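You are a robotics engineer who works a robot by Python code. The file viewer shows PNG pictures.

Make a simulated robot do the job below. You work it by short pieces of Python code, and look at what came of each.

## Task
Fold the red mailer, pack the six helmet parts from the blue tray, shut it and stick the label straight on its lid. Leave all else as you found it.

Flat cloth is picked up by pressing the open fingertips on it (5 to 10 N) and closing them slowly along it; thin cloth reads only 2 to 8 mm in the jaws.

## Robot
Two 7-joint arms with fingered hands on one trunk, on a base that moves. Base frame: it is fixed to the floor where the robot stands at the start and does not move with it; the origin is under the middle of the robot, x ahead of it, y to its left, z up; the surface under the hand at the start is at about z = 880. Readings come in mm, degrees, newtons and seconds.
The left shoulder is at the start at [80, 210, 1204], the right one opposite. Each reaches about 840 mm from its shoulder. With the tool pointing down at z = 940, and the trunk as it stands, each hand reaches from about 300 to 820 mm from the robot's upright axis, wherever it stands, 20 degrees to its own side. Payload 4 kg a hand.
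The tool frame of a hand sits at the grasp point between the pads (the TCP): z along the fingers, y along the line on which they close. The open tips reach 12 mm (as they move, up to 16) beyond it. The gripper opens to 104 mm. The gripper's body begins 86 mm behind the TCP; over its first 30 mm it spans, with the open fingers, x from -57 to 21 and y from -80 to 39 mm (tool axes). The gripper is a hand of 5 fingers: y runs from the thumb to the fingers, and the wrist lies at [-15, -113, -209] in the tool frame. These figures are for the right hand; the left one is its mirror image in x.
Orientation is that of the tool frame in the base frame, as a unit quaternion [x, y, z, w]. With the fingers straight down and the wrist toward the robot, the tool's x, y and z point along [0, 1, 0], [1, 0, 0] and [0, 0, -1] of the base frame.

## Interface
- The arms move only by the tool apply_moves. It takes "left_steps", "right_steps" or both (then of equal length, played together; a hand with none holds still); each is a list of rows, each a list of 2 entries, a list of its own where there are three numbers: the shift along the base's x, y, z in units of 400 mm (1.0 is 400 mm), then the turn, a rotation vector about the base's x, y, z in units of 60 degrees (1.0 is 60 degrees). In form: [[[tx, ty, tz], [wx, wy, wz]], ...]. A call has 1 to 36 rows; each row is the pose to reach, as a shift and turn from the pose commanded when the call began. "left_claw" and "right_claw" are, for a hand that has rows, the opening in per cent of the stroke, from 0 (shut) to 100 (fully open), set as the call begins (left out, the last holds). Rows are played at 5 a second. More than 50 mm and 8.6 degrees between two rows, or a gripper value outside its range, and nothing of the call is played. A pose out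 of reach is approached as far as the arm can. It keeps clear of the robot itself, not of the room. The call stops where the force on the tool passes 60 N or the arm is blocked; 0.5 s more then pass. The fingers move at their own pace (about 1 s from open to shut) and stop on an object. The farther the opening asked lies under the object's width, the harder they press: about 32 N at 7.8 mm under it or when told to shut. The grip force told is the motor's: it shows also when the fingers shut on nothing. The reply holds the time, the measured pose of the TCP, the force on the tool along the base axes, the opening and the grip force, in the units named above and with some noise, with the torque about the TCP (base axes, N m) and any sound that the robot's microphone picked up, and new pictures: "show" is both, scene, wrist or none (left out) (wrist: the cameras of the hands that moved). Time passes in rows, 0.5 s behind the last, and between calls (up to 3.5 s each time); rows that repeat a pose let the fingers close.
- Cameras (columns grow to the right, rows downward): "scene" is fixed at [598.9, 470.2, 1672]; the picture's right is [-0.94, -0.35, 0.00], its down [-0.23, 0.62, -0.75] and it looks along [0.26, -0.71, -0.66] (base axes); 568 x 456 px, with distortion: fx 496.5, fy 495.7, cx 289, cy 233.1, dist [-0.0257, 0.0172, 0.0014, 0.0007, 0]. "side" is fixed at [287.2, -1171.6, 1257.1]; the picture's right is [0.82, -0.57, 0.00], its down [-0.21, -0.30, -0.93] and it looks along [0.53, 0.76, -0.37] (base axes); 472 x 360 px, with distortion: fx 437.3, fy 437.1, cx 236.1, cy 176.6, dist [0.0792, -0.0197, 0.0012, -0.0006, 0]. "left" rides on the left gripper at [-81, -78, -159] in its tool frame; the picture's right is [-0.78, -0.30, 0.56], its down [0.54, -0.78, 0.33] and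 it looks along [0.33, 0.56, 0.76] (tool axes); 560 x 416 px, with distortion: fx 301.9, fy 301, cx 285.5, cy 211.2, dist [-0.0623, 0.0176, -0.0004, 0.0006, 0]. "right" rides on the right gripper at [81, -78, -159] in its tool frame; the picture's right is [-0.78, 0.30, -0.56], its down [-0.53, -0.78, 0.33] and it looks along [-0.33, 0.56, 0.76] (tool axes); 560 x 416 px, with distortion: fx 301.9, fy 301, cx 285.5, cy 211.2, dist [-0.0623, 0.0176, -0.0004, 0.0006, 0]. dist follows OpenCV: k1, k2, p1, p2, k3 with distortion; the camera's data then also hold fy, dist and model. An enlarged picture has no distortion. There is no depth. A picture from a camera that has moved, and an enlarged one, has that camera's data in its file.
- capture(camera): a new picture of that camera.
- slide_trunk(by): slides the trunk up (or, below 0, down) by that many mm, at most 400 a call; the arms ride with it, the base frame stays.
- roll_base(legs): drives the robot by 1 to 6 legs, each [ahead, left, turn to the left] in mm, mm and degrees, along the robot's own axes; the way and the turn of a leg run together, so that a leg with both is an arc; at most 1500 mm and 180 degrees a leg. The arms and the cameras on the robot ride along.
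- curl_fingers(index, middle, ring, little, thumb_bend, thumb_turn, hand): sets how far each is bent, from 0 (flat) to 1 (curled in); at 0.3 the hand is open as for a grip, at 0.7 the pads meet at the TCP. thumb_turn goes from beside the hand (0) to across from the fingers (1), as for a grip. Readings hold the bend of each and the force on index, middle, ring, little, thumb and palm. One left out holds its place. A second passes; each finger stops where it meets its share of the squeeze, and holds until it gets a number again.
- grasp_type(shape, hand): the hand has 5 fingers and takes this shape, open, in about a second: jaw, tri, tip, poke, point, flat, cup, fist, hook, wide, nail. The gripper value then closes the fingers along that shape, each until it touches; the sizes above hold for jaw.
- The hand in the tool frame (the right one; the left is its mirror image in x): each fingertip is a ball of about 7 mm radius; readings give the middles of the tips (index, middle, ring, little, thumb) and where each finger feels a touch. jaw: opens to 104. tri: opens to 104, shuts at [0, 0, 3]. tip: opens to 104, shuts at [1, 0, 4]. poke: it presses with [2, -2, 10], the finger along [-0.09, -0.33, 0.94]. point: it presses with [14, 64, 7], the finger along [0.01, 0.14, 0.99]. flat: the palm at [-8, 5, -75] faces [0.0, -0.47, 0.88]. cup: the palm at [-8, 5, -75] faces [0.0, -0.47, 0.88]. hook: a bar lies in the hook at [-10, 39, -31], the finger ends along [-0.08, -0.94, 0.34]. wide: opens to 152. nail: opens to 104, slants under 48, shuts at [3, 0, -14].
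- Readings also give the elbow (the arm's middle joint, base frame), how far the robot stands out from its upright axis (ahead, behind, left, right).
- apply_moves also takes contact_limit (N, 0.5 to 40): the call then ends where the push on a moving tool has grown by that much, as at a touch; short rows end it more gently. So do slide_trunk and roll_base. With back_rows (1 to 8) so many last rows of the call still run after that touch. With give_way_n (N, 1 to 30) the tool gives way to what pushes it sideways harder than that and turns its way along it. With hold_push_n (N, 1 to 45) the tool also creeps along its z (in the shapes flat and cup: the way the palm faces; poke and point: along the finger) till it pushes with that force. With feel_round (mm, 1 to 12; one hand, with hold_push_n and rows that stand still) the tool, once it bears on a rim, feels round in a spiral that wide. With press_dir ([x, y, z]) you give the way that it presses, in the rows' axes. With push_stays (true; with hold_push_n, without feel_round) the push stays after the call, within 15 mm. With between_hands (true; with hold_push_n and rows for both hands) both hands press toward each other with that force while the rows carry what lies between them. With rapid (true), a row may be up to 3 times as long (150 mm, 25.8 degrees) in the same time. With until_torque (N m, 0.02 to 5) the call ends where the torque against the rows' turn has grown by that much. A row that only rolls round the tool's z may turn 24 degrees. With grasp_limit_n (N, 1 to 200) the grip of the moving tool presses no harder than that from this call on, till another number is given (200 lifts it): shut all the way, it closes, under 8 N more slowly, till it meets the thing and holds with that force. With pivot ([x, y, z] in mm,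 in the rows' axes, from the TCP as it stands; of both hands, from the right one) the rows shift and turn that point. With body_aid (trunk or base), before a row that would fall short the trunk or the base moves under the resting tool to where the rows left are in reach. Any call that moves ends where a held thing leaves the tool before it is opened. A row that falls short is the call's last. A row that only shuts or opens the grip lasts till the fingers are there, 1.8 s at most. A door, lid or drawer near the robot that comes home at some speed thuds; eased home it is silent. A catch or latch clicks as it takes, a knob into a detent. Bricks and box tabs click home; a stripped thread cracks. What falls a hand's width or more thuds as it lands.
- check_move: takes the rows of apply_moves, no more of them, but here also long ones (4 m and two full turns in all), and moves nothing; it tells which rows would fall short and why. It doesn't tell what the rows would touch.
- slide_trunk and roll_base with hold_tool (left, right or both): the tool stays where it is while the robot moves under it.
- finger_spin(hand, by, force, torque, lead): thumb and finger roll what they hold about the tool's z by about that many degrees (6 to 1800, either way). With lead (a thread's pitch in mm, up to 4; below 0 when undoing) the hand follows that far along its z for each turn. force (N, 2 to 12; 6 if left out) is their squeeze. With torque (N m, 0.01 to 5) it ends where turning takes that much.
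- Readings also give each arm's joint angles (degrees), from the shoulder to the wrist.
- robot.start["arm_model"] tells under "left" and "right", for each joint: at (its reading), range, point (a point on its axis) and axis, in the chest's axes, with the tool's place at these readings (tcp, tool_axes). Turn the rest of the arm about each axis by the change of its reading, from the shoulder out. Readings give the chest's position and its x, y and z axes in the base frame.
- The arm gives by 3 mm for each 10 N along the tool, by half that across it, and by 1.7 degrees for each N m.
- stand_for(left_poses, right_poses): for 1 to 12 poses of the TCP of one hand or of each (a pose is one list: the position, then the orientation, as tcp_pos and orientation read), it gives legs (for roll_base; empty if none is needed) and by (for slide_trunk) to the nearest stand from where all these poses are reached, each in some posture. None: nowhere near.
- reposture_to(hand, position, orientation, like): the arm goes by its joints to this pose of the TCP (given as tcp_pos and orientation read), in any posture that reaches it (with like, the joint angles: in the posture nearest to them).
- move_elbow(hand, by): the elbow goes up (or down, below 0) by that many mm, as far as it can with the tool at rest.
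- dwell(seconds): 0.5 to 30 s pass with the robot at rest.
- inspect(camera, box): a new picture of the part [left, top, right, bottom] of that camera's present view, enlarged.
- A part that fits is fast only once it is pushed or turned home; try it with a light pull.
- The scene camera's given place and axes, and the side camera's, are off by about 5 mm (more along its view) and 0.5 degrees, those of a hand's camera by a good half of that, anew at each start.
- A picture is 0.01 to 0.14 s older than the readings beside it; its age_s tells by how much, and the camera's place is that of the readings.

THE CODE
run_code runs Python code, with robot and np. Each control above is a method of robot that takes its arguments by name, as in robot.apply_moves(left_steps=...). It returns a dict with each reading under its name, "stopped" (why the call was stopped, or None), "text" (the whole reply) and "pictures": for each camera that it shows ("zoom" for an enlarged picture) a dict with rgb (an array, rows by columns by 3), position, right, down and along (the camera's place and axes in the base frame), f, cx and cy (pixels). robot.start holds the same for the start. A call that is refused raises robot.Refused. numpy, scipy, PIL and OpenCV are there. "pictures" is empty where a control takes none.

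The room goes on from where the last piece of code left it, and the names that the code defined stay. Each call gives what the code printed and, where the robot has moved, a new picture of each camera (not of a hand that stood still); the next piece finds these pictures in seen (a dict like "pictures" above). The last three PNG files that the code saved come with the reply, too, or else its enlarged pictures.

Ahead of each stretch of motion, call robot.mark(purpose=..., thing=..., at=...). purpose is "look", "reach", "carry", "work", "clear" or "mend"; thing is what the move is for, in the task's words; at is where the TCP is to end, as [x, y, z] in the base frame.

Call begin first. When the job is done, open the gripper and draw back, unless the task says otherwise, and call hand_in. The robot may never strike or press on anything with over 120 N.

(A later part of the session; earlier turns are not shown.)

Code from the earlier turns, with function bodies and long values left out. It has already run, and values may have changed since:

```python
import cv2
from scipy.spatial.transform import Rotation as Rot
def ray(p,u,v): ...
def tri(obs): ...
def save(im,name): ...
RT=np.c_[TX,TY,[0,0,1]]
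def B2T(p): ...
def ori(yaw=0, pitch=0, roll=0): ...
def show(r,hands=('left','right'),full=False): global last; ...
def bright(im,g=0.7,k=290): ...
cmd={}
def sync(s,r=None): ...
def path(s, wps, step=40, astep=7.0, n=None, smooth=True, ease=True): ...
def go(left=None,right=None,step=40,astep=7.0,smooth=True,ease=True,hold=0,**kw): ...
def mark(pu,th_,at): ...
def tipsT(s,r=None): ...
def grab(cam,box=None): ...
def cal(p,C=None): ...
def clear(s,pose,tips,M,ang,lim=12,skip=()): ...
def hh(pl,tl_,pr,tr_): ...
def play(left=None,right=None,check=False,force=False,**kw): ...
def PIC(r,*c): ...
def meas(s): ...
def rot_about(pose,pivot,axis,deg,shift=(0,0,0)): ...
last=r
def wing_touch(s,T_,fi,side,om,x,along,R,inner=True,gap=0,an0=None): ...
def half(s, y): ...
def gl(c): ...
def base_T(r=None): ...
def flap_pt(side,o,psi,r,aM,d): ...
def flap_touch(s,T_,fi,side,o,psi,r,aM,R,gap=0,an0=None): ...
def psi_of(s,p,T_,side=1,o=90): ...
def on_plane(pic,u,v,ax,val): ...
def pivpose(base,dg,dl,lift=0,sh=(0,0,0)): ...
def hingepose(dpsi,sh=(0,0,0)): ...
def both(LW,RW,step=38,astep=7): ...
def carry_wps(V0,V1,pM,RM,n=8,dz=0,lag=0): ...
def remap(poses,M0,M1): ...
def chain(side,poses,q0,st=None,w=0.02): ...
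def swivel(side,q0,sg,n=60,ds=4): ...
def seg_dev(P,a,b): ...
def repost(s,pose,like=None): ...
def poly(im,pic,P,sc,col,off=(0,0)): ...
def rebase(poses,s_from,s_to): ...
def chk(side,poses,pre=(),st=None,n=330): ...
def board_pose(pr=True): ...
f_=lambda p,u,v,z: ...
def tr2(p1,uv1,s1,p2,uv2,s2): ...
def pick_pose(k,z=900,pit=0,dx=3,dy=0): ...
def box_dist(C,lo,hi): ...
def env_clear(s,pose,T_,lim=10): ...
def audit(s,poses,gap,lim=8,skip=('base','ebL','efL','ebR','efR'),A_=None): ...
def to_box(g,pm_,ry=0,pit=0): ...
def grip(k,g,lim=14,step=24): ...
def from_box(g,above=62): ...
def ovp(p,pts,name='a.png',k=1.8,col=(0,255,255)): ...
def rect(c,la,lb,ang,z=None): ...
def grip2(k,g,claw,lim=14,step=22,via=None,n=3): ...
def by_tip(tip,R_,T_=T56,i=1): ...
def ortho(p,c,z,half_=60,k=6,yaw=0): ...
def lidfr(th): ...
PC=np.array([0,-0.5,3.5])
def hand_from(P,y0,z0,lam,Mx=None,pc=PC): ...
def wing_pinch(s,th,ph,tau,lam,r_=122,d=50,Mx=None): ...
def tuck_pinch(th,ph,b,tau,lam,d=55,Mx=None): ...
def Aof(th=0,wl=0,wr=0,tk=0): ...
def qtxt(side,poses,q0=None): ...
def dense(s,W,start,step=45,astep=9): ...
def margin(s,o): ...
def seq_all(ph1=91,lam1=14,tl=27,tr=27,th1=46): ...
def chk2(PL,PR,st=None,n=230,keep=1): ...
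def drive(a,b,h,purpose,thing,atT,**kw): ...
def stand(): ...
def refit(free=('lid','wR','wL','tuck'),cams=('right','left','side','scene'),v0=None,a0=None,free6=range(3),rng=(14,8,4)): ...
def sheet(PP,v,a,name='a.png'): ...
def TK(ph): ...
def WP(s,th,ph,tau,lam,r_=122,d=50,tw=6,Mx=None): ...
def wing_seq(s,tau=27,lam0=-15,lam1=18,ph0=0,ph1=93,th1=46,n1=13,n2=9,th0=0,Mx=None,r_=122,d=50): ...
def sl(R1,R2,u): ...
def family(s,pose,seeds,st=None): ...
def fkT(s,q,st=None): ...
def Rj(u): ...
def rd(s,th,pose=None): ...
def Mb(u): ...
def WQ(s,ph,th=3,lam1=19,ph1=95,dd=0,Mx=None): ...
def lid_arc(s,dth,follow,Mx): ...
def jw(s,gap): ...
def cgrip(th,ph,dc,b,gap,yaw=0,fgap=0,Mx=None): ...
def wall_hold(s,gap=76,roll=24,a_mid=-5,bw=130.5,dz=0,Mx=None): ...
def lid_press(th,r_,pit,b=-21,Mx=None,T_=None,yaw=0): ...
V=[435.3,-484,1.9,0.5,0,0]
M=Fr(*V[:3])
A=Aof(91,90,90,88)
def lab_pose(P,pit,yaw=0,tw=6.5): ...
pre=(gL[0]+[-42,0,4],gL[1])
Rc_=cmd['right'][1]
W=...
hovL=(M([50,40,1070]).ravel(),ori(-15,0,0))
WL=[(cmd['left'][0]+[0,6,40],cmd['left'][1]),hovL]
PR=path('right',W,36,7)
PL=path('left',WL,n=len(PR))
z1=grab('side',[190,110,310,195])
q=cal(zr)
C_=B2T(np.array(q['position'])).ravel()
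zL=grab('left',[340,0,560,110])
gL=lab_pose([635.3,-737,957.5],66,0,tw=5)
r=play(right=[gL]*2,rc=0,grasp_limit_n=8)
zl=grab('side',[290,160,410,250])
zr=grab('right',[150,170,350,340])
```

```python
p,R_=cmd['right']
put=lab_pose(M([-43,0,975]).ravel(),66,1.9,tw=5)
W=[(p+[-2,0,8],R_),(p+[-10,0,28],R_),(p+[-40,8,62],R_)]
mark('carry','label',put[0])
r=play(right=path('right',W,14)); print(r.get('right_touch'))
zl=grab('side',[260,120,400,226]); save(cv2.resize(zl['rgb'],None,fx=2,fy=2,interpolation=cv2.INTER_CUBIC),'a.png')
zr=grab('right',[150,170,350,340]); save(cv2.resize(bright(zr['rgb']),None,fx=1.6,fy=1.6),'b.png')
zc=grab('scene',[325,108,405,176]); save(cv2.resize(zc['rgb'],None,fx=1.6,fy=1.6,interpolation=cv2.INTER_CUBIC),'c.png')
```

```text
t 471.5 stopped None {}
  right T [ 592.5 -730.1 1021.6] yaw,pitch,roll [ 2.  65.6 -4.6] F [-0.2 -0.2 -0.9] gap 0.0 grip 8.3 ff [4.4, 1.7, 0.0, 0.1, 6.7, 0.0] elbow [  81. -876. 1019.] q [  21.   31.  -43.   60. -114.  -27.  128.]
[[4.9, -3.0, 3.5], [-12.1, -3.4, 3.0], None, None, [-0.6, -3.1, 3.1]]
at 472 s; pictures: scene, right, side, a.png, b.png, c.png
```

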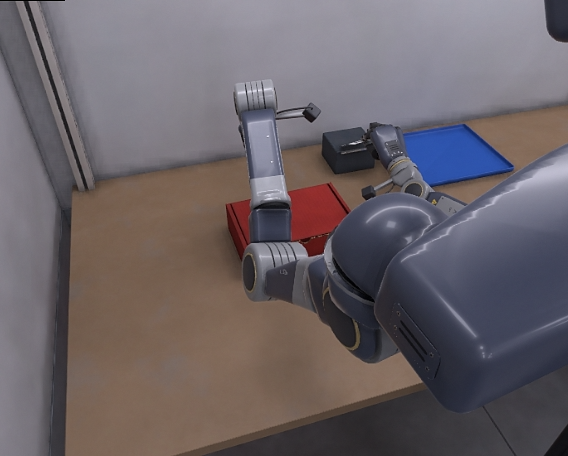

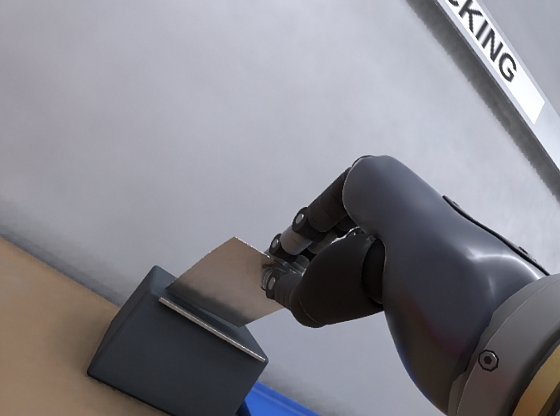

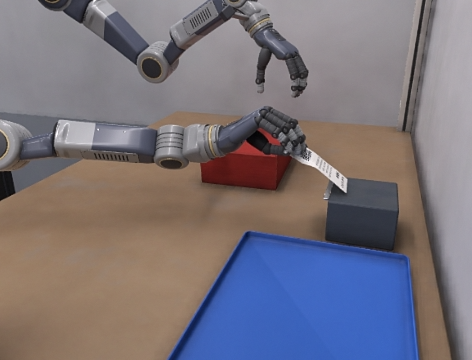

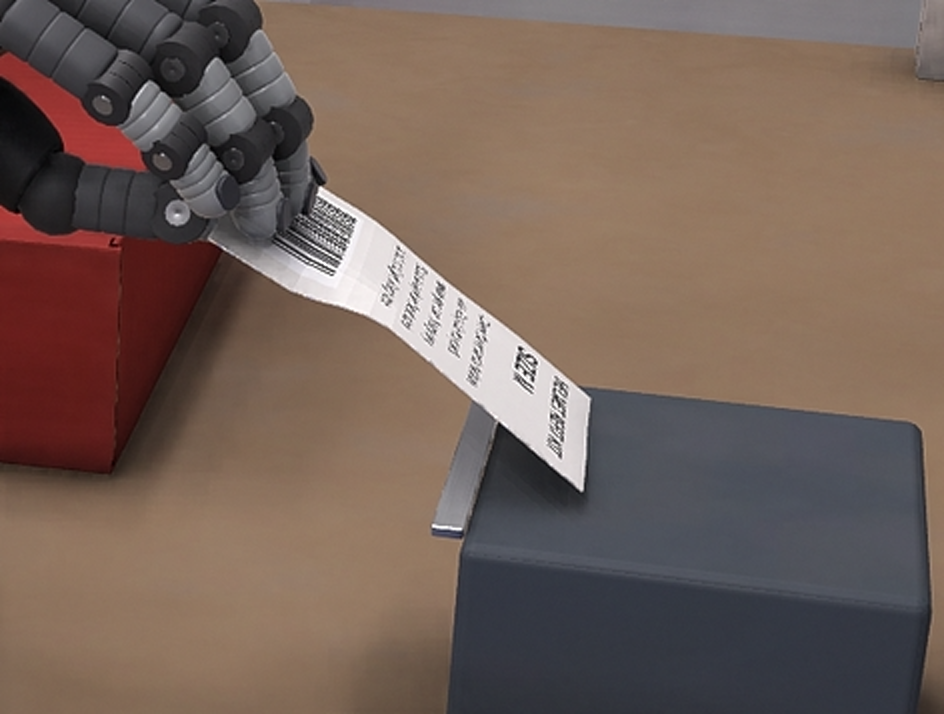

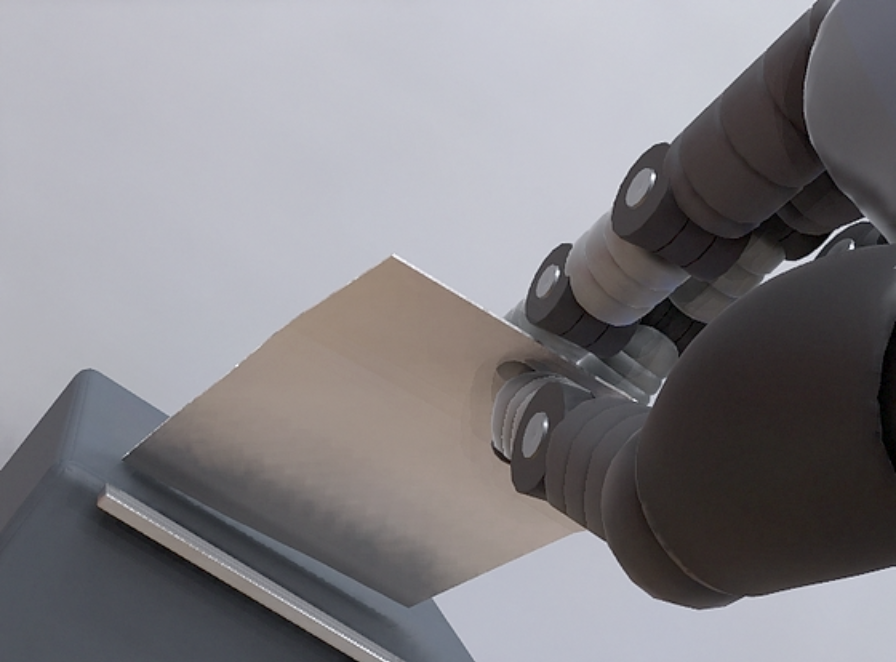

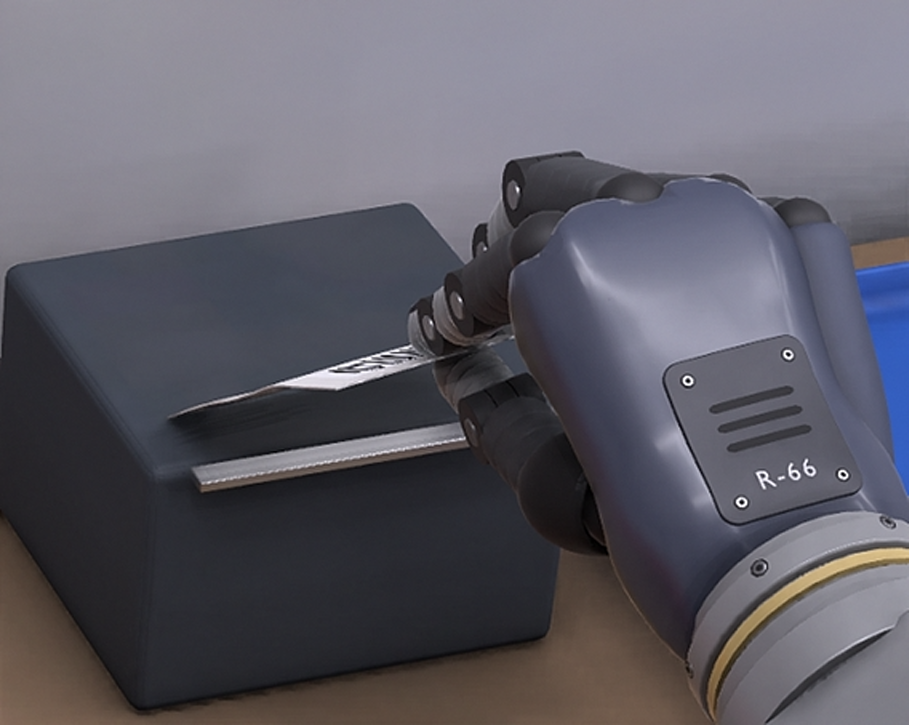

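```python
FLc=tr2(zl,(591,398),2,zr,(122,460),1.6); FRc=tr2(zl,(583,492),2,zr,(412,605),1.6); NLc=tr2(zc,(332,390),1.6,zr,(393,255),1.6)
print(FLc,FRc,NLc,tr2(zc,(168,418),1.6,zr,(122,460),1.6))
p,R_=meas('right')
for X in(FLc,FRc,NLc): print((X[0]-p).round(1),((X[0]-p)@R_).round(1))
```

```text
(array([ 677.4, -691.3,  955.4]), np.float64(0.46619678212693305)) (array([ 681.3, -768. ,  960.2]), np.float64(0.1998796196891822)) (array([ 580.5, -692.2, 1018.8]), np.float64(0.09111215347817679)) (array([ 674.5, -691.8,  956. ]), np.float64(0.8141134023974487))
[ 85.   38.8 -66.2] [ 41.  -22.  104.6]
[ 88.8 -37.8 -61.4] [-35.9 -22.6 106.3]
[-11.9  37.9  -2.8] [38.4 -4.1 -9.8]
at 472 s; pictures: none, as the robot has not moved
```

```python
def lab_pose(P,pit,yaw=0,tw=0.8,ip=0):
    R_=ori(yaw,pit,0)@Rot.from_euler('z',-tw,degrees=True).as_matrix()@Rot.from_euler('y',ip,degrees=True).as_matrix(); return (np.array(P,float)-R_@PC,R_)
# label axes in the tool frame
ex=np.array([76.9,0.6,-1.7]); ex/=np.linalg.norm(ex)
for ip in(-1.3,1.3):
    R_=lab_pose([0,0,0],66,0,0.5,ip)[1]; print(ip,(R_@ex).round(3))
ov=lab_pose(M([-27,-1.5,1042]).ravel(),66,V[2],0.5,-1.3)
p,R_=cmd['right']
W=[(p+[-25,22,24],R_),(np.array([470,-590,1050]),ov[1]),ov]
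PR=path('right',W,30); hovL=(M([72,22,1055]).ravel(),ori(-22,0,0)); PL=path('left',[hovL],n=len(PR))
print(len(PR),[hh(a,jw('left',10),b,jw('right',0)) for a,b in list(zip(PL,PR))[-4:]],chk2(PL,PR))
o=chain('right',PR,last['right_joint angles']); print(o[-1][0].round(0),o[-1][3][3].round(0),o[-1][3][5].round(0))
```

```text
-1.3 [ 0.  1. -0.]
1.3 [-0.  1.  0.]
14 ['th/idxT 77', 'th/idxT 69', 'th/idxT 67', 'th/idxT 70'] every row is in reach
[-23.  27. -40.  67. -88. -66.  96.] [  53. -783. 1011.] [ 168. -505. 1026.]
at 472 s; pictures: scene, side
```

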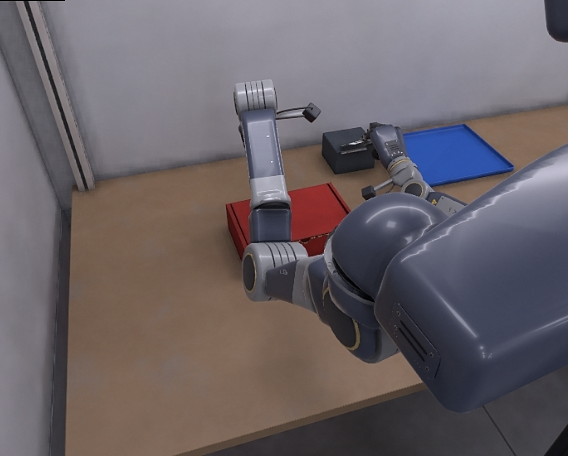

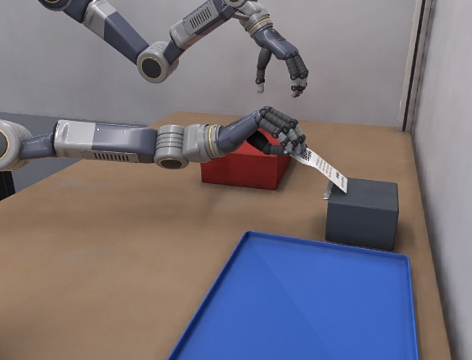

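```python
best=min((-1.3,1.3),key=lambda ip:abs((lab_pose([0,0,0],66,0,0.5,ip)[1]@ex)[0])); print(best,np.degrees(lab_pose([0,0,0],66,0,0.5,best)[1]@ex)*[1,0,1])
ov=lab_pose(M([-27,-1.5,1044]).ravel(),66,V[2],0.5,best)
W=[(p+[-25,22,26],R_),(np.array([470,-590,1052]),ov[1]),ov]
PR=path('right',W,28); PL=path('left',[hovL],n=len(PR))
mark('carry','label',put[0])
r=play(right=PR,left=PL,lc=0,grasp_limit_n=8); print(r.get('right_touch'))
pL,pR=PIC(r,'left','right')
zl=grab('side',[185,70,315,170]); save(cv2.resize(zl['rgb'],None,fx=2,fy=2,interpolation=cv2.INTER_CUBIC),'a.png')
save(cv2.resize(bright(pR['rgb']),None,fx=2,fy=2,interpolation=cv2.INTER_CUBIC),'b.png')
save(cv2.resize(pL['rgb'],None,fx=2,fy=2,interpolation=cv2.INTER_CUBIC),'c.png')
```

```text
-1.3 [ 0.   0.  -0.1]
t 475.7 stopped None {}
  left T [ 505.2 -458.8 1052.9] yaw,pitch,roll [-22.   -0.1  -0.1] F [ 0.8 -0.5  0.7] gap 0.1 grip 8.4 ff [0.1, 0.1, 0.1, 0.0, 0.1, 0.1] elbow [ 138. -372. 1120.] q [  1.  61. -16.  55.  25. -79. -14.]
  right T [ 406.9 -486.6 1045.4] yaw,pitch,roll [ 0.8 65.8 -0.8] F [ 0.9  0.4 -0.1] gap 0.0 grip 7.8 ff [4.1, 2.3, 0.1, 0.1, 6.9, 0.0] elbow [  53. -783. 1007.] q [-22.  26. -40.  70. -88. -66.  95.]
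[[6.8, -2.0, 2.4], [-10.1, -2.5, 2.1], None, None, [-0.9, -3.1, 3.6]]
at 476 s; pictures: scene, right, left, side, a.png, b.png, c.png
```

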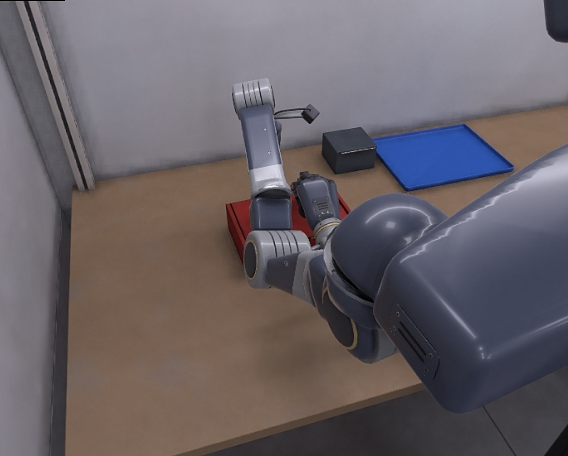

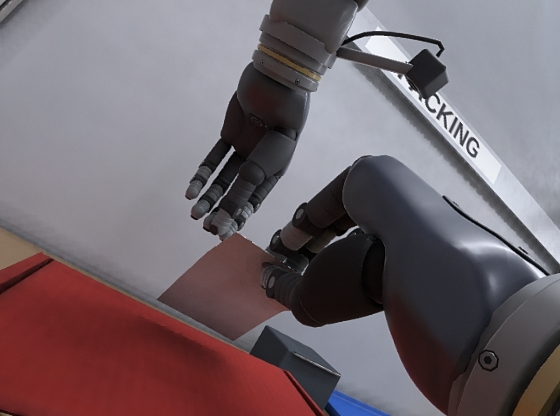

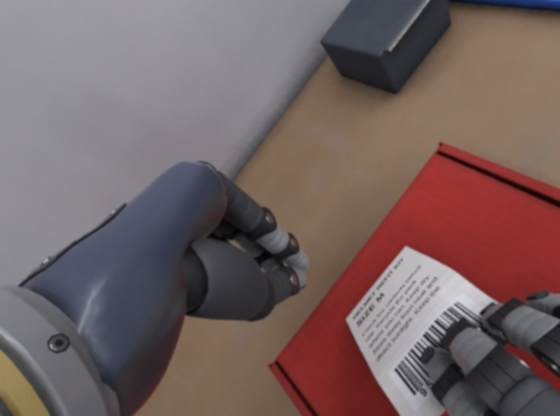

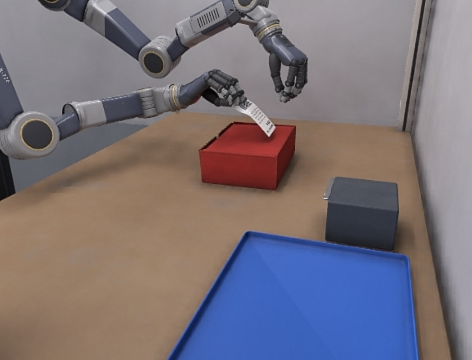

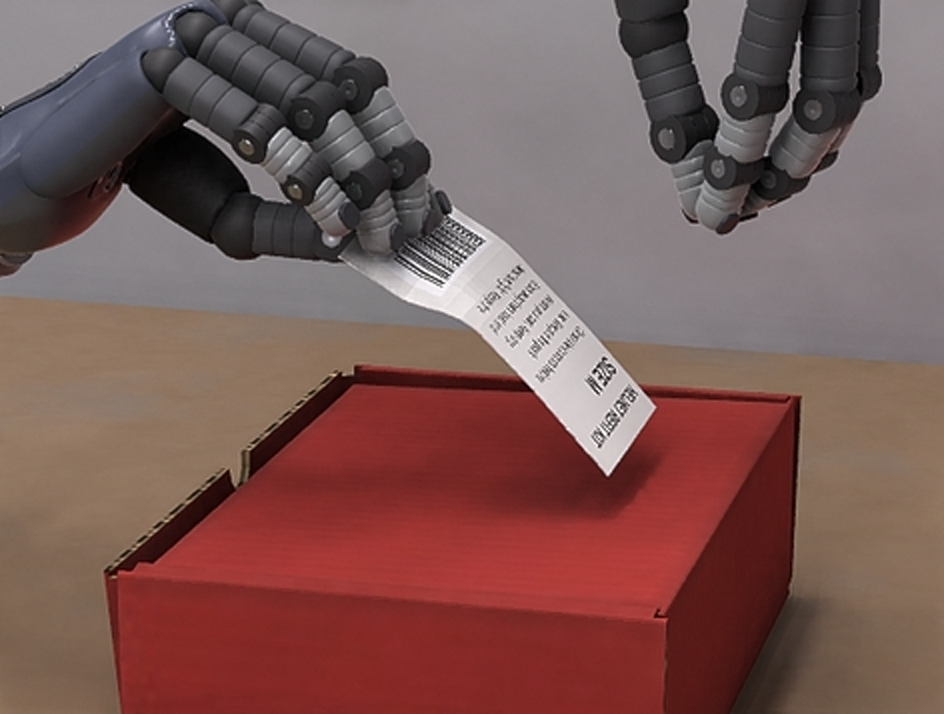

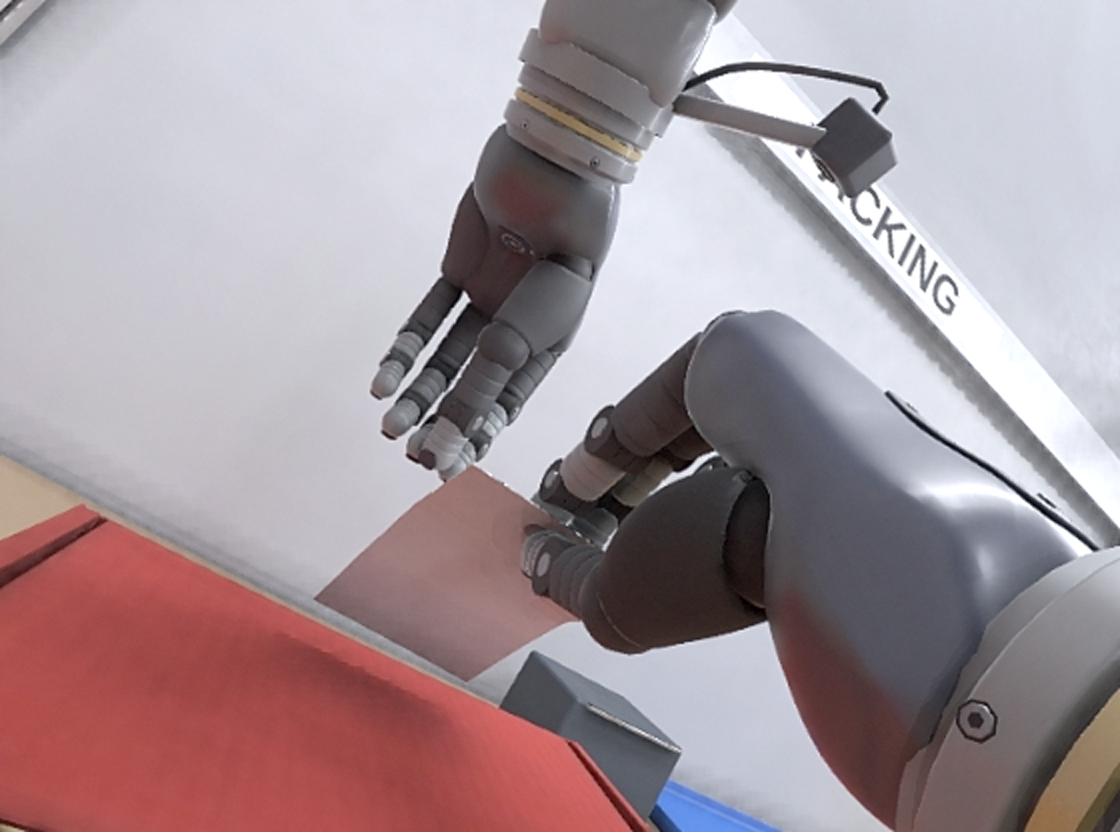

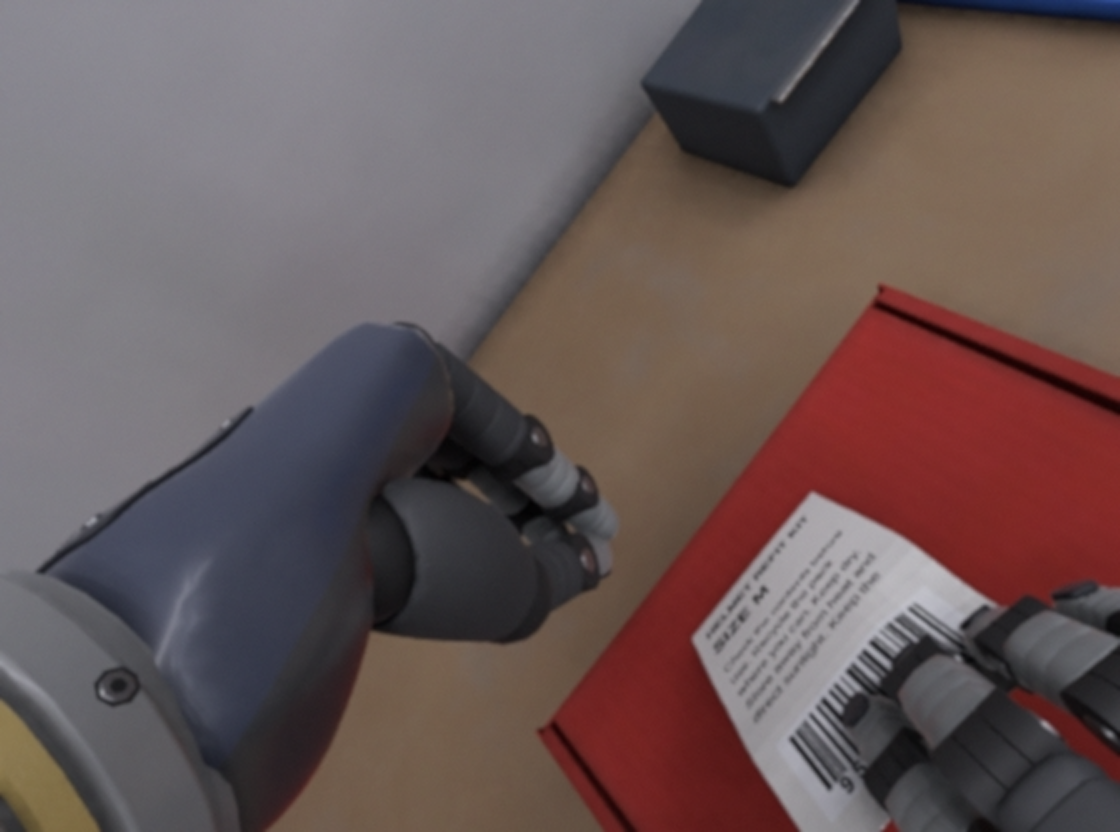

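```python
def tr3(obs):
    X,res_=tri([(cal(p),(u+.5)/s-.5,(v+.5)/s-.5) for p,(u,v),s in obs]); return B2T(X).ravel(),res_.round(1)
FLc=tr3([(zl,(657,405),2),(pL,(691,640),2),(pR,(315,598),2)]); FRc=tr3([(zl,(608,477),2),(pL,(813,491),2),(pR,(467,681),2)])
BL=tr3([(zl,(787,400),2),(pL,(557,724),2),(pR,(106,519),2)]); BR=tr3([(zl,(660,609),2),(pL,(876,305),2),(pR,(566,742),2)])
for X in(FLc,FRc,BL,BR): print(M.inv(X[0]).round(1),X[1])
ang=lambda a,b:np.degrees(np.arctan2(-(a-b)[0],(a-b)[1]))
print('label',ang(FLc[0],FRc[0]),'lid',ang(BL[0],BR[0]))
print('left cam only: label',ang(f_(pL,345.3,319.8,FLc[0][2]),f_(pL,406.3,245.3,FRc[0][2])),'lid',ang(f_(pL,278.3,361.8,957.5),f_(pL,437.8,152.3,957.5)))
print(M.inv(meas('right')[0]+meas('right')[1]@PC))
```

```text
[ 49.3  40.  974.9] [0.7 1.7 2. ]
[ 49.1 -37.1 971.3] [0.3 0.5 0.7]
[ 81.4 121.4 957.4] [1.7 1.8 1.3]
[  82.7 -122.3  956.6] [1.3 0.1 1.3]
label 1.7005368225709625 lid 2.219113888423828
left cam only: label 1.9018430548024943 lid 2.4885334785618527
[ -25.5   -1.8 1043.5]
at 476 s; pictures: none, as the robot has not moved
```

```python
e_now=FLc[0]-FRc[0]; e_now/=np.linalg.norm(e_now); h=np.radians(2.3); e_to=np.array([-np.sin(h),np.cos(h),0])
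ax=np.cross(e_now,e_to); dR=Rot.from_rotvec(ax).as_matrix(); print(np.degrees(ax))
Rl=dR@cmd['right'][1]; off=(cmd['right'][0]-meas('right')[0]); print(off)
p,R_=meas('right'); cen=(dR@((FLc[0]+FRc[0])/2-(p+R_@PC)))@M.R; print(cen)
bP=-cen[1]-0.3
def LP(a_,z_,dp=0):
    Rn=Rot.from_rotvec(-M.R[:,1]*np.radians(dp)).as_matrix()@Rl; return (M([a_,bP,z_]).ravel()-Rn@PC+off*0.5,Rn)
W=[LP(-20,1036),LP(-17.5,1027),LP(-22,1021),LP(-27,1014),LP(-33.5,1003,0.5),LP(-38.5,992,1),LP(-41.5,983,1.5)]
print(clear('right',W[-1],np.array(last['right_fingertips']),M,A,16))
mark('carry','label',W[-1][0])
r=play(right=W); print(r.get('right_touch'),M.inv(meas('right')[0]+meas('right')[1]@PC))
pL=grab('left')
zl=grab('side',[185,85,315,185]); save(cv2.resize(zl['rgb'],None,fx=2,fy=2,interpolation=cv2.INTER_CUBIC),'a.png')
save(ortho(pL,M([0,0,0]).ravel(),957,130,3.5,yaw=2.3),'b.png')
```

```text
[-2.7 -0.1  0.6]
[-1.5  0.2  0.5]
[ 74.7   0.7 -70.5]
['f-th 16', 'lid-thT 13', 'lid-th 15']
t 477.8 stopped None {}
  right T [ 391.7 -486.2  984.6] yaw,pitch,roll [ 1.3 67.6 -3.6] F [-0.6 -0.9  0.7] gap 0.0 grip 8.1 ff [3.9, 2.6, 0.0, 0.0, 6.5, 0.0] elbow [  45. -785. 1006.] q [-23.  24. -43.  60. -94. -70. 105.]
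[[6.4, -2.1, 3.8], [-11.0, -2.7, 3.3], None, None, [0.1, -3.3, 3.9]] [-40.6  -0.9 982.8]
at 478 s; pictures: scene, right, side, a.png, b.png
```

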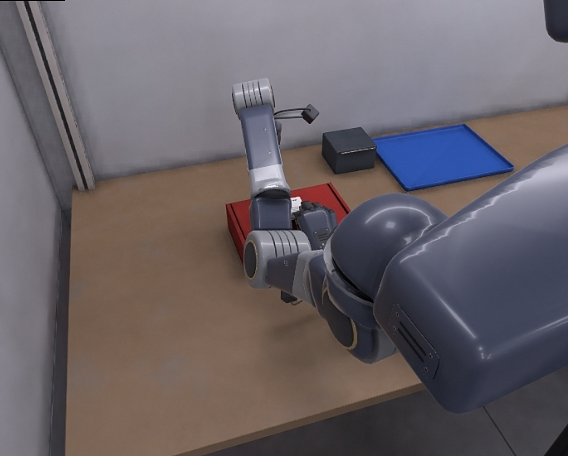

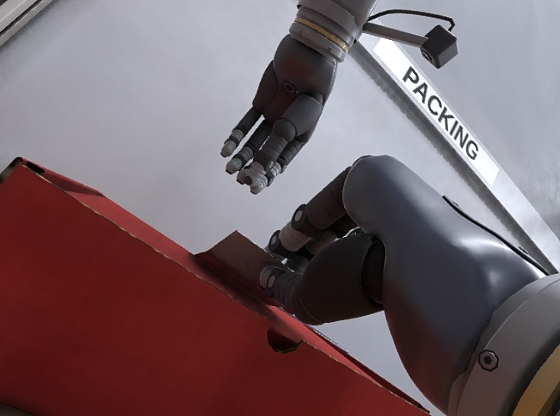

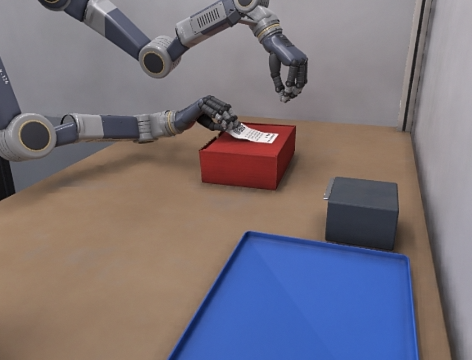

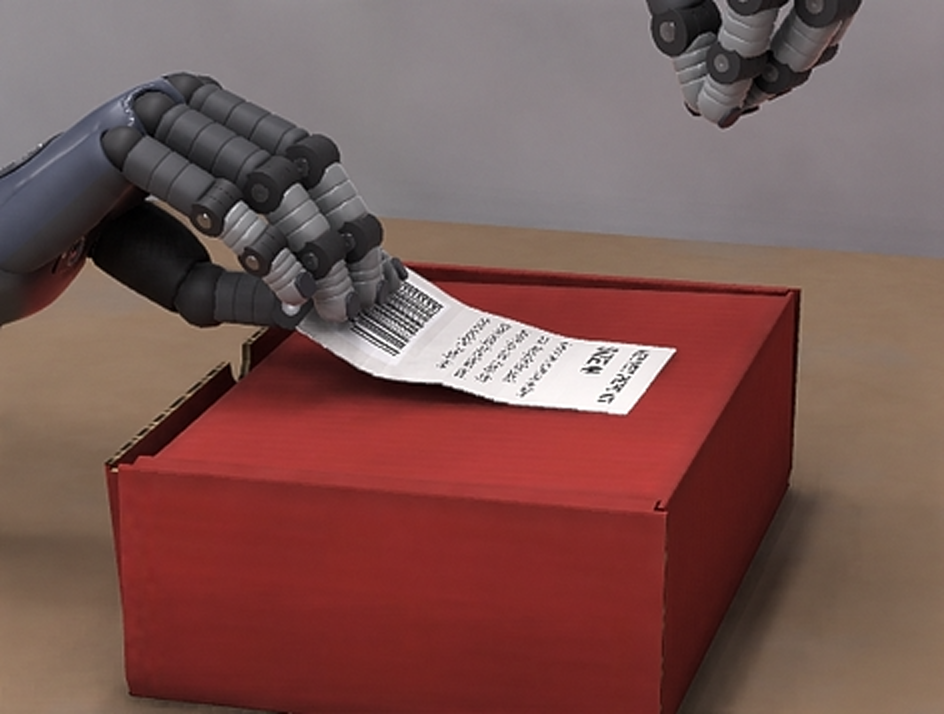

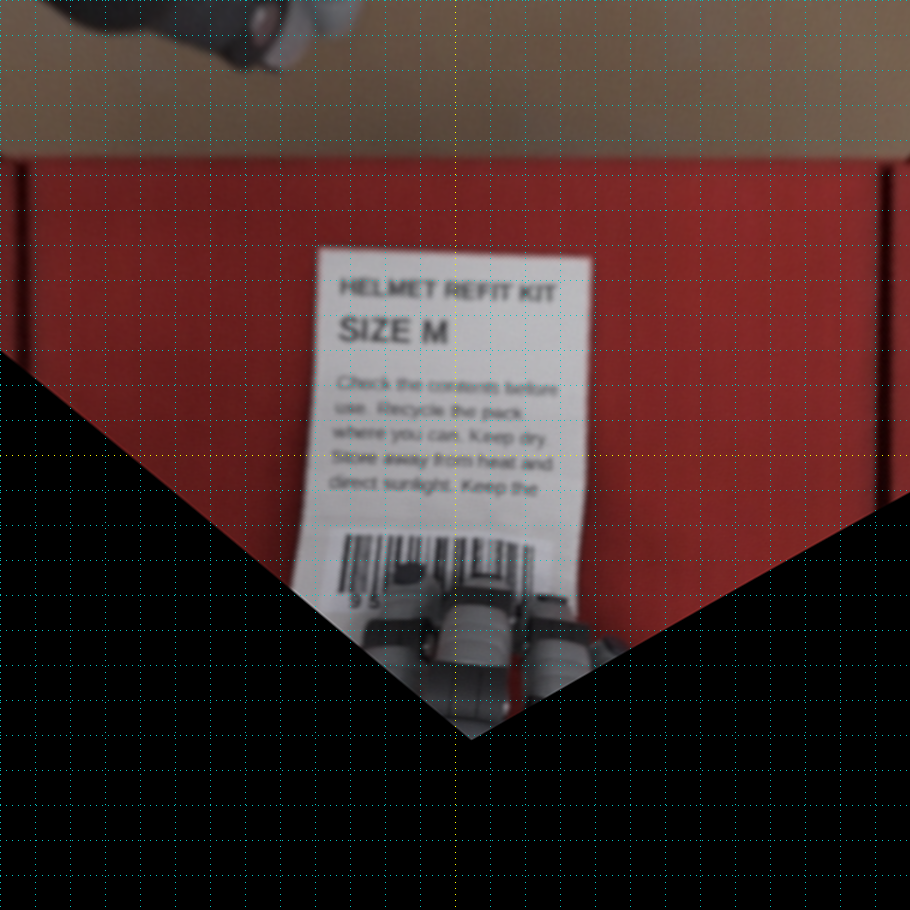

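```python
piv=M([40,0,957]).ravel()
q=rot_about(cmd['right'],piv,[0,0,1],2.0); q=(q[0]-[0,0,1.5],q[1])
TL0=np.array(last['left_fingertips']); print(TL0)
Rp=ori(-8,0,0); cenL=TL0[[0,1,4]].mean(0)
def PLp(a_,b_,z_): return (M([a_,b_,z_]).ravel()-Rp@np.r_[(TL0[0]+TL0[1])[:2]/2,TL0[:2,2].max()+7],Rp)
PL=path('left',[PLp(46,0,985)],22); PR=path('right',[q],n=len(PL))
print(hh(PLp(46,0,957),TL0,q,np.array(last['right_fingertips'])),chk2(PL+[PLp(46,0,957)],PR+[q]))
mark('work','label',PLp(46,0,957)[0])
r=play(left=PL,right=PR)
pL=grab('left'); save(ortho(pL,M([0,0,0]).ravel(),957,130,3.5,yaw=2.3),'b.png')
zl=grab('side',[185,85,315,185]); save(cv2.resize(zl['rgb'],None,fx=2,fy=2,interpolation=cv2.INTER_CUBIC),'a.png')
```

```text
[[ -6.4   3.6   3.6]
 [ 11.    1.6   3.6]
 [ 26.9   3.7  -0.3]
 [ 43.4   6.3 -11.8]
 [  1.2  -3.6   1.4]]
flange/mid 52 every row is in reach
t 479.0 stopped None {}
  left T [ 477.3 -484.3  997.3] yaw,pitch,roll [-8.1 -0.2  0.1] F [0.7 0.2 0.4] gap 0.1 grip 7.9 ff [0.0, 0.1, 0.1, 0.1, 0.0, 0.1] elbow [ 103. -385. 1074.] q [ -2.  49. -19.  66.  12. -76.   5.]
  right T [ 391.  -489.7  982.4] yaw,pitch,roll [ 3.2 67.5 -3.6] F [-0.   1.3  0. ] gap 0.0 grip 8.3 ff [3.7, 2.6, 0.0, 0.0, 6.6, 0.1] elbow [  38. -795. 1001.] q [-21.  22. -44.  61. -96. -67. 106.]
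at 479 s; pictures: scene, left, side, b.png, a.png
```

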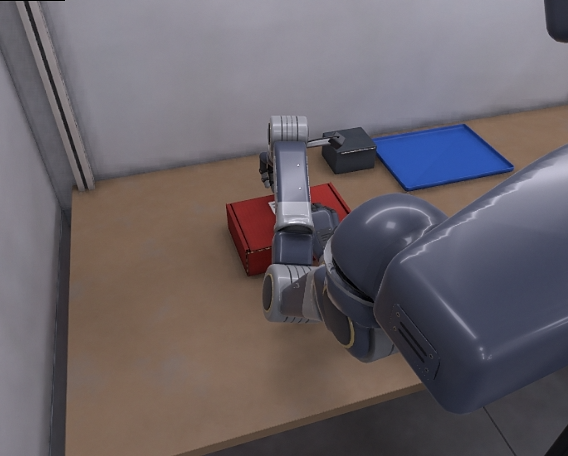

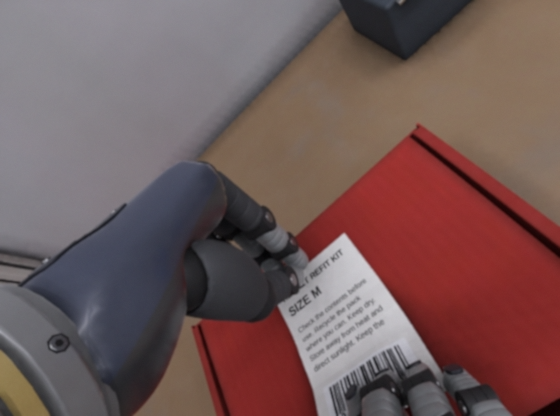

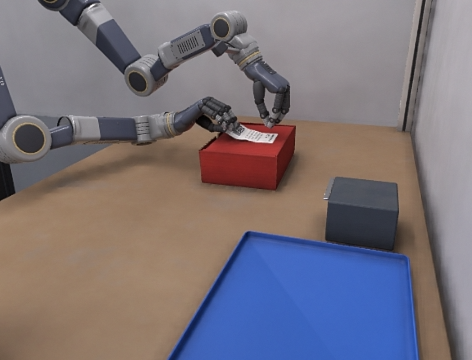

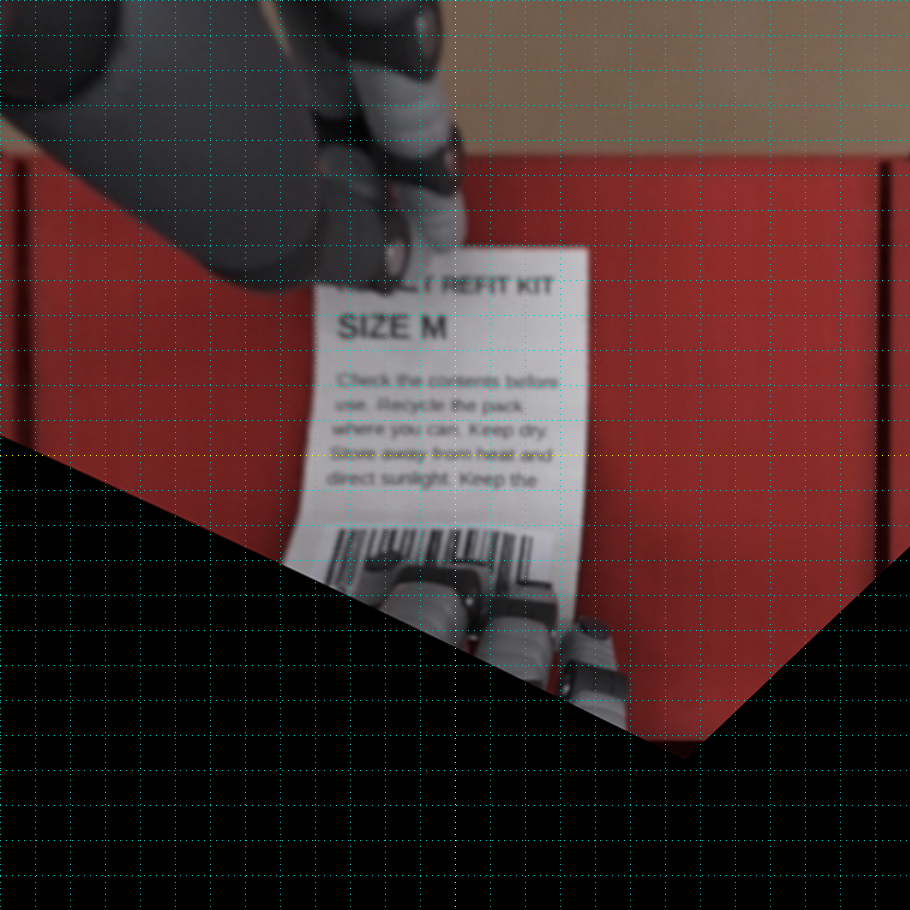

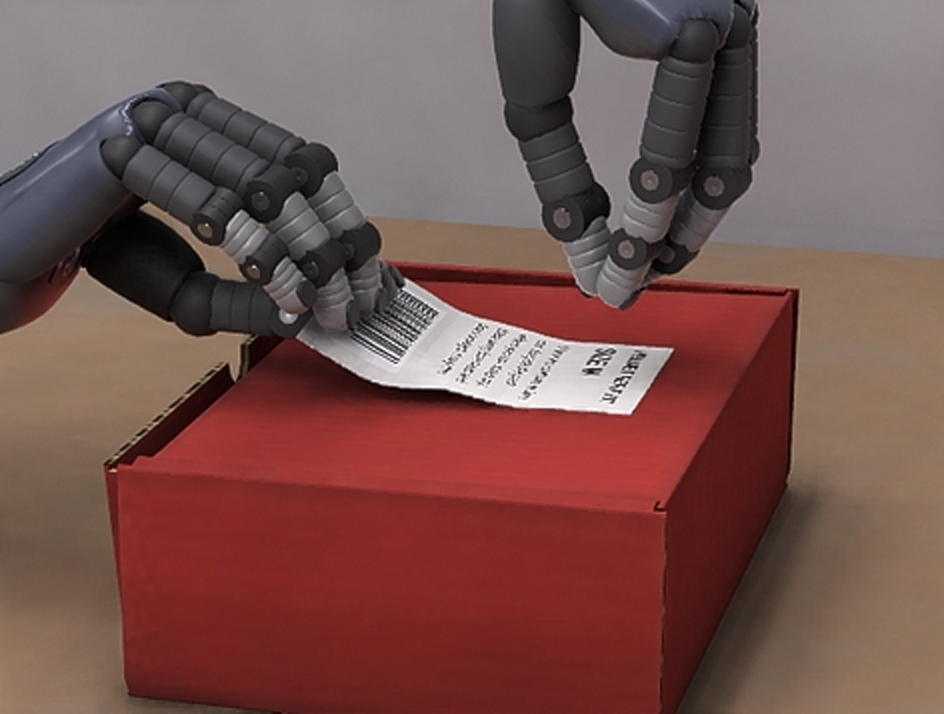

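```python
mark('work','label',PLp(46,0,957)[0])
r=play(left=[PLp(46,0,972),PLp(46,0,963),PLp(46,0,959)],show='none')
r=play(left=[cmd['left']]*4,hold_push_n=8,press_dir=[0,0,-1],push_stays=True); print(r.get('left_touch'),M.inv(tipsT('left')).round(1)); print(r['text'][:600])
pL=grab('left'); save(ortho(pL,M([0,0,0]).ravel(),957,130,3.5,yaw=2.3),'b.png')
```

```text
t 479.8 stopped None {}
  left T [ 477.8 -483.3  969.5] yaw,pitch,roll [-8.1 -0.1  0. ] F [ 0.  -0.1  2.5] gap 0.1 grip 7.8 ff [0.0, 0.1, 0.0, 0.0, 0.1, 0.0] elbow [  96. -389. 1065.] q [ -2.  47. -19.  64.  12. -72.   5.]
  off left [-0.8 -0.1 -1.1] ang 0.4
t 480.7 stopped None {}
  left T [ 477.6 -484.5  968.5] yaw,pitch,roll [-8.1  0.4  0. ] F [-0.3  1.5  8.2] gap 0.1 grip 7.8 ff [13.8, 0.1, 0.1, 0.0, 0.0, 0.1] elbow [  94. -387. 1064.] q [ -2.  47. -19.  64.  12. -71.   5.]
[[-5.6, 3.1, 8.2], None, None, None, None] [[ 44.8  -7.6 964.4]
 [ 45.7   8.6 964.9]
 [ 50.5  23.9 968.8]
 [ 55.9  39.7 980.4]
 [ 38.9  -0.1 967.1]]
time: 480.7
left_tcp_pos: [922.5, -386.0, 968.5]
left_orientation: [0.967, 0.255, 0.001, 0.003]
left_ft_force: [1.0, 1.1, 8.2]
left_mean force: [0.0, 0.64, 5.73]
left_still pressing with: 8
left_wrist_torque: [-0.04, 0.02, 0.01]
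left_finger_gap: 0.1
left_grasp_force: 7.8
left_shape: jaw
left_bend: [0.7, 0.71, 0.71, 0.71, 0.7, 1.0]
left_finger forces: [13.8, 0.1, 0.1, 0.0, 0.0, 0.1]
left_fingertips: [[-5.1, 3.5, 4.1], [11.0, 1.6, 3.6], [26.9, 3.7, -0.3], [43.4, 6.3, -11.8], [1.2, -3.6, 1.4]]
left_touch: [[-5.6, 3.1, 8.2], -, -, -, -]
left_joint angles: [-2.1, 46.9, -19.2, 63.8, 11.6, -71.3, 4.7
at 481 s; pictures: scene, left, side, b.png
```

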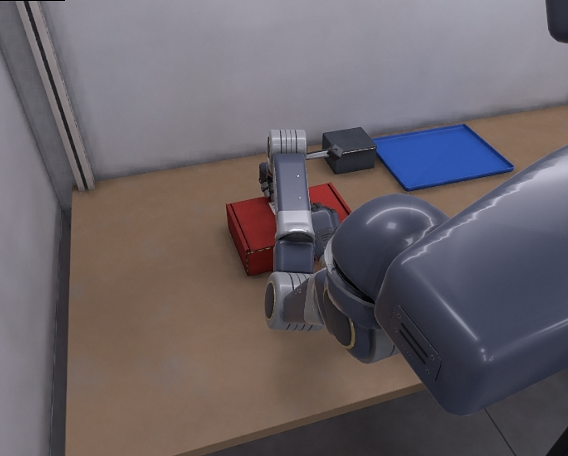

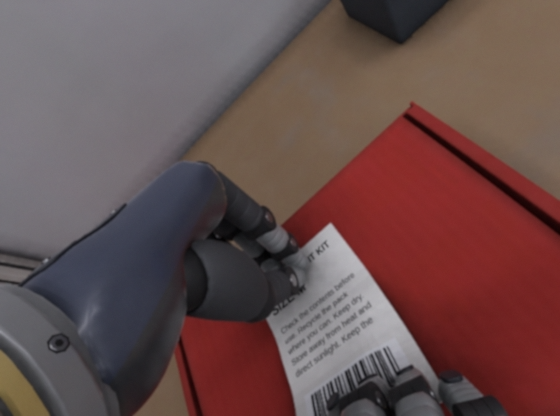

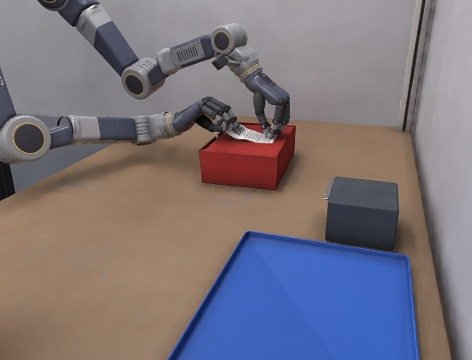

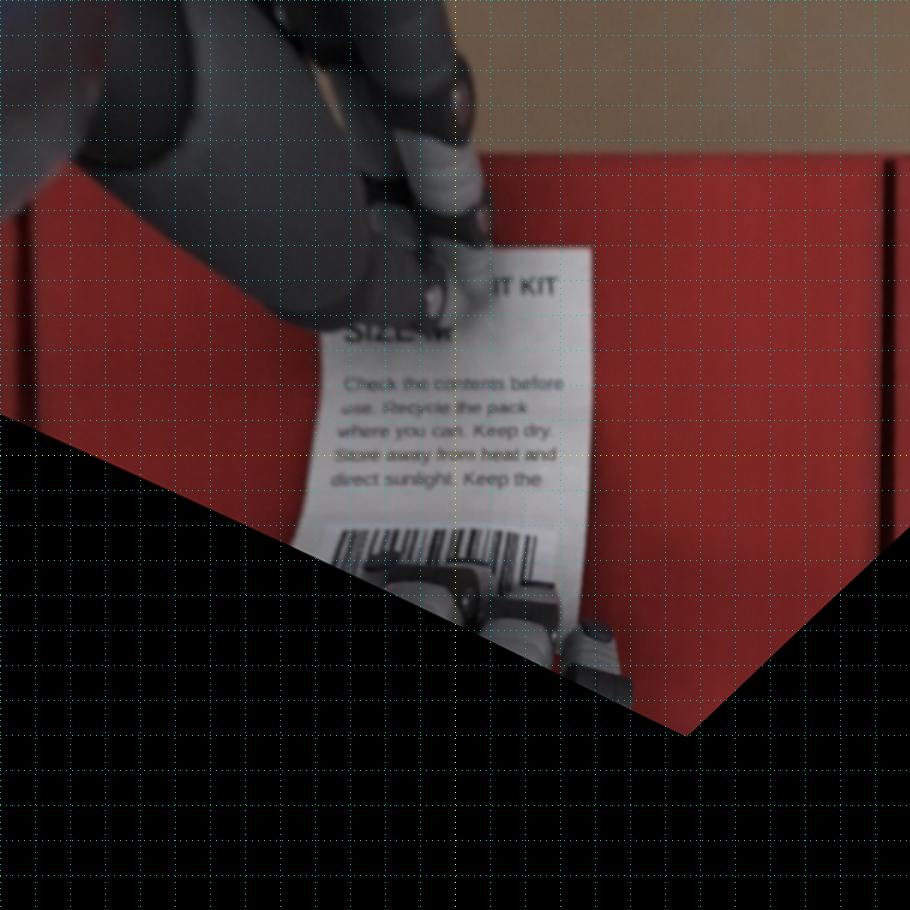

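```python
p,R_=cmd['right']; ea=M.R[:,0]
Rb=ori(V[2],55,0); T16=jw('right',16)
br=(M([-99.5,-38,946]).ravel()-Rb@T16[1],Rb)
W=[(p+[0,0,6],R_),(p-10*ea+[0,0,7],R_),(p-36*ea+[0,0,8],R_),(p-68*ea+[0,-8,2],sl(R_,Rb,0.3)),(br[0]-12*ea+[0,3,12],sl(R_,Rb,0.85)),br]
PR=[W[0],W[0]]+dense('right',W[1:],W[0],16,5)
for q in PR[1:]:
    c=clear('right',q,T16,M,A,5,skip=('efL','efR','tuck'))
    if c: print(M.inv(q[0]).round(0),c)
mark('clear','label',br[0])
r=play(right=PR,rc=15); print(r.get('right_touch'),M.inv(tipsT('right')).round(1)); show(r,('left',))
pL=grab('left'); save(ortho(pL,M([0,0,0]).ravel(),956,130,3.5,yaw=2.3),'b.png')
zl=grab('side',[185,85,315,185]); save(cv2.resize(zl['rgb'],None,fx=2,fy=2,interpolation=cv2.INTER_CUBIC),'a.png')
```

```text
[-111.  -27.  936.] ['f-midT 2', 'f-idxT 2', 'f-mid 3']
t 483.3 stopped None {}
  right T [ 322.  -514.8  934.6] yaw,pitch,roll [ 1.9 54.8  0. ] F [-3.4 -0.4  0.7] gap 17.3 grip 0.1 ff [0.5, 1.9, 0.0, 0.0, 0.0, 0.1] elbow [ -10. -821.  987.] q [-22.  11. -43.  74. -88. -69. 100.]
[[9.4, 13.8, 11.2], [-11.6, 32.8, 0.7], None, None, None] [[-103.5  -20.8  944.6]
 [-104.6  -37.3  944.3]
 [-105.5  -54.3  946.1]
 [-114.2  -69.5  955.2]
 [-121.4  -27.2  919.8]]
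t 483.3 stopped None {}
  left T [ 479.8 -483.9  967.2] yaw,pitch,roll [-8.1  0.3 -0.1] F [0.3 0.6 8.8] gap 0.1 grip 8.4 ff [15.6, 0.0, 0.1, 0.0, 0.0, 0.0] elbow [  96. -386. 1066.] q [ -2.  47. -19.  63.  12. -71.   5.]
at 484 s; pictures: scene, right, side, b.png, a.png
```

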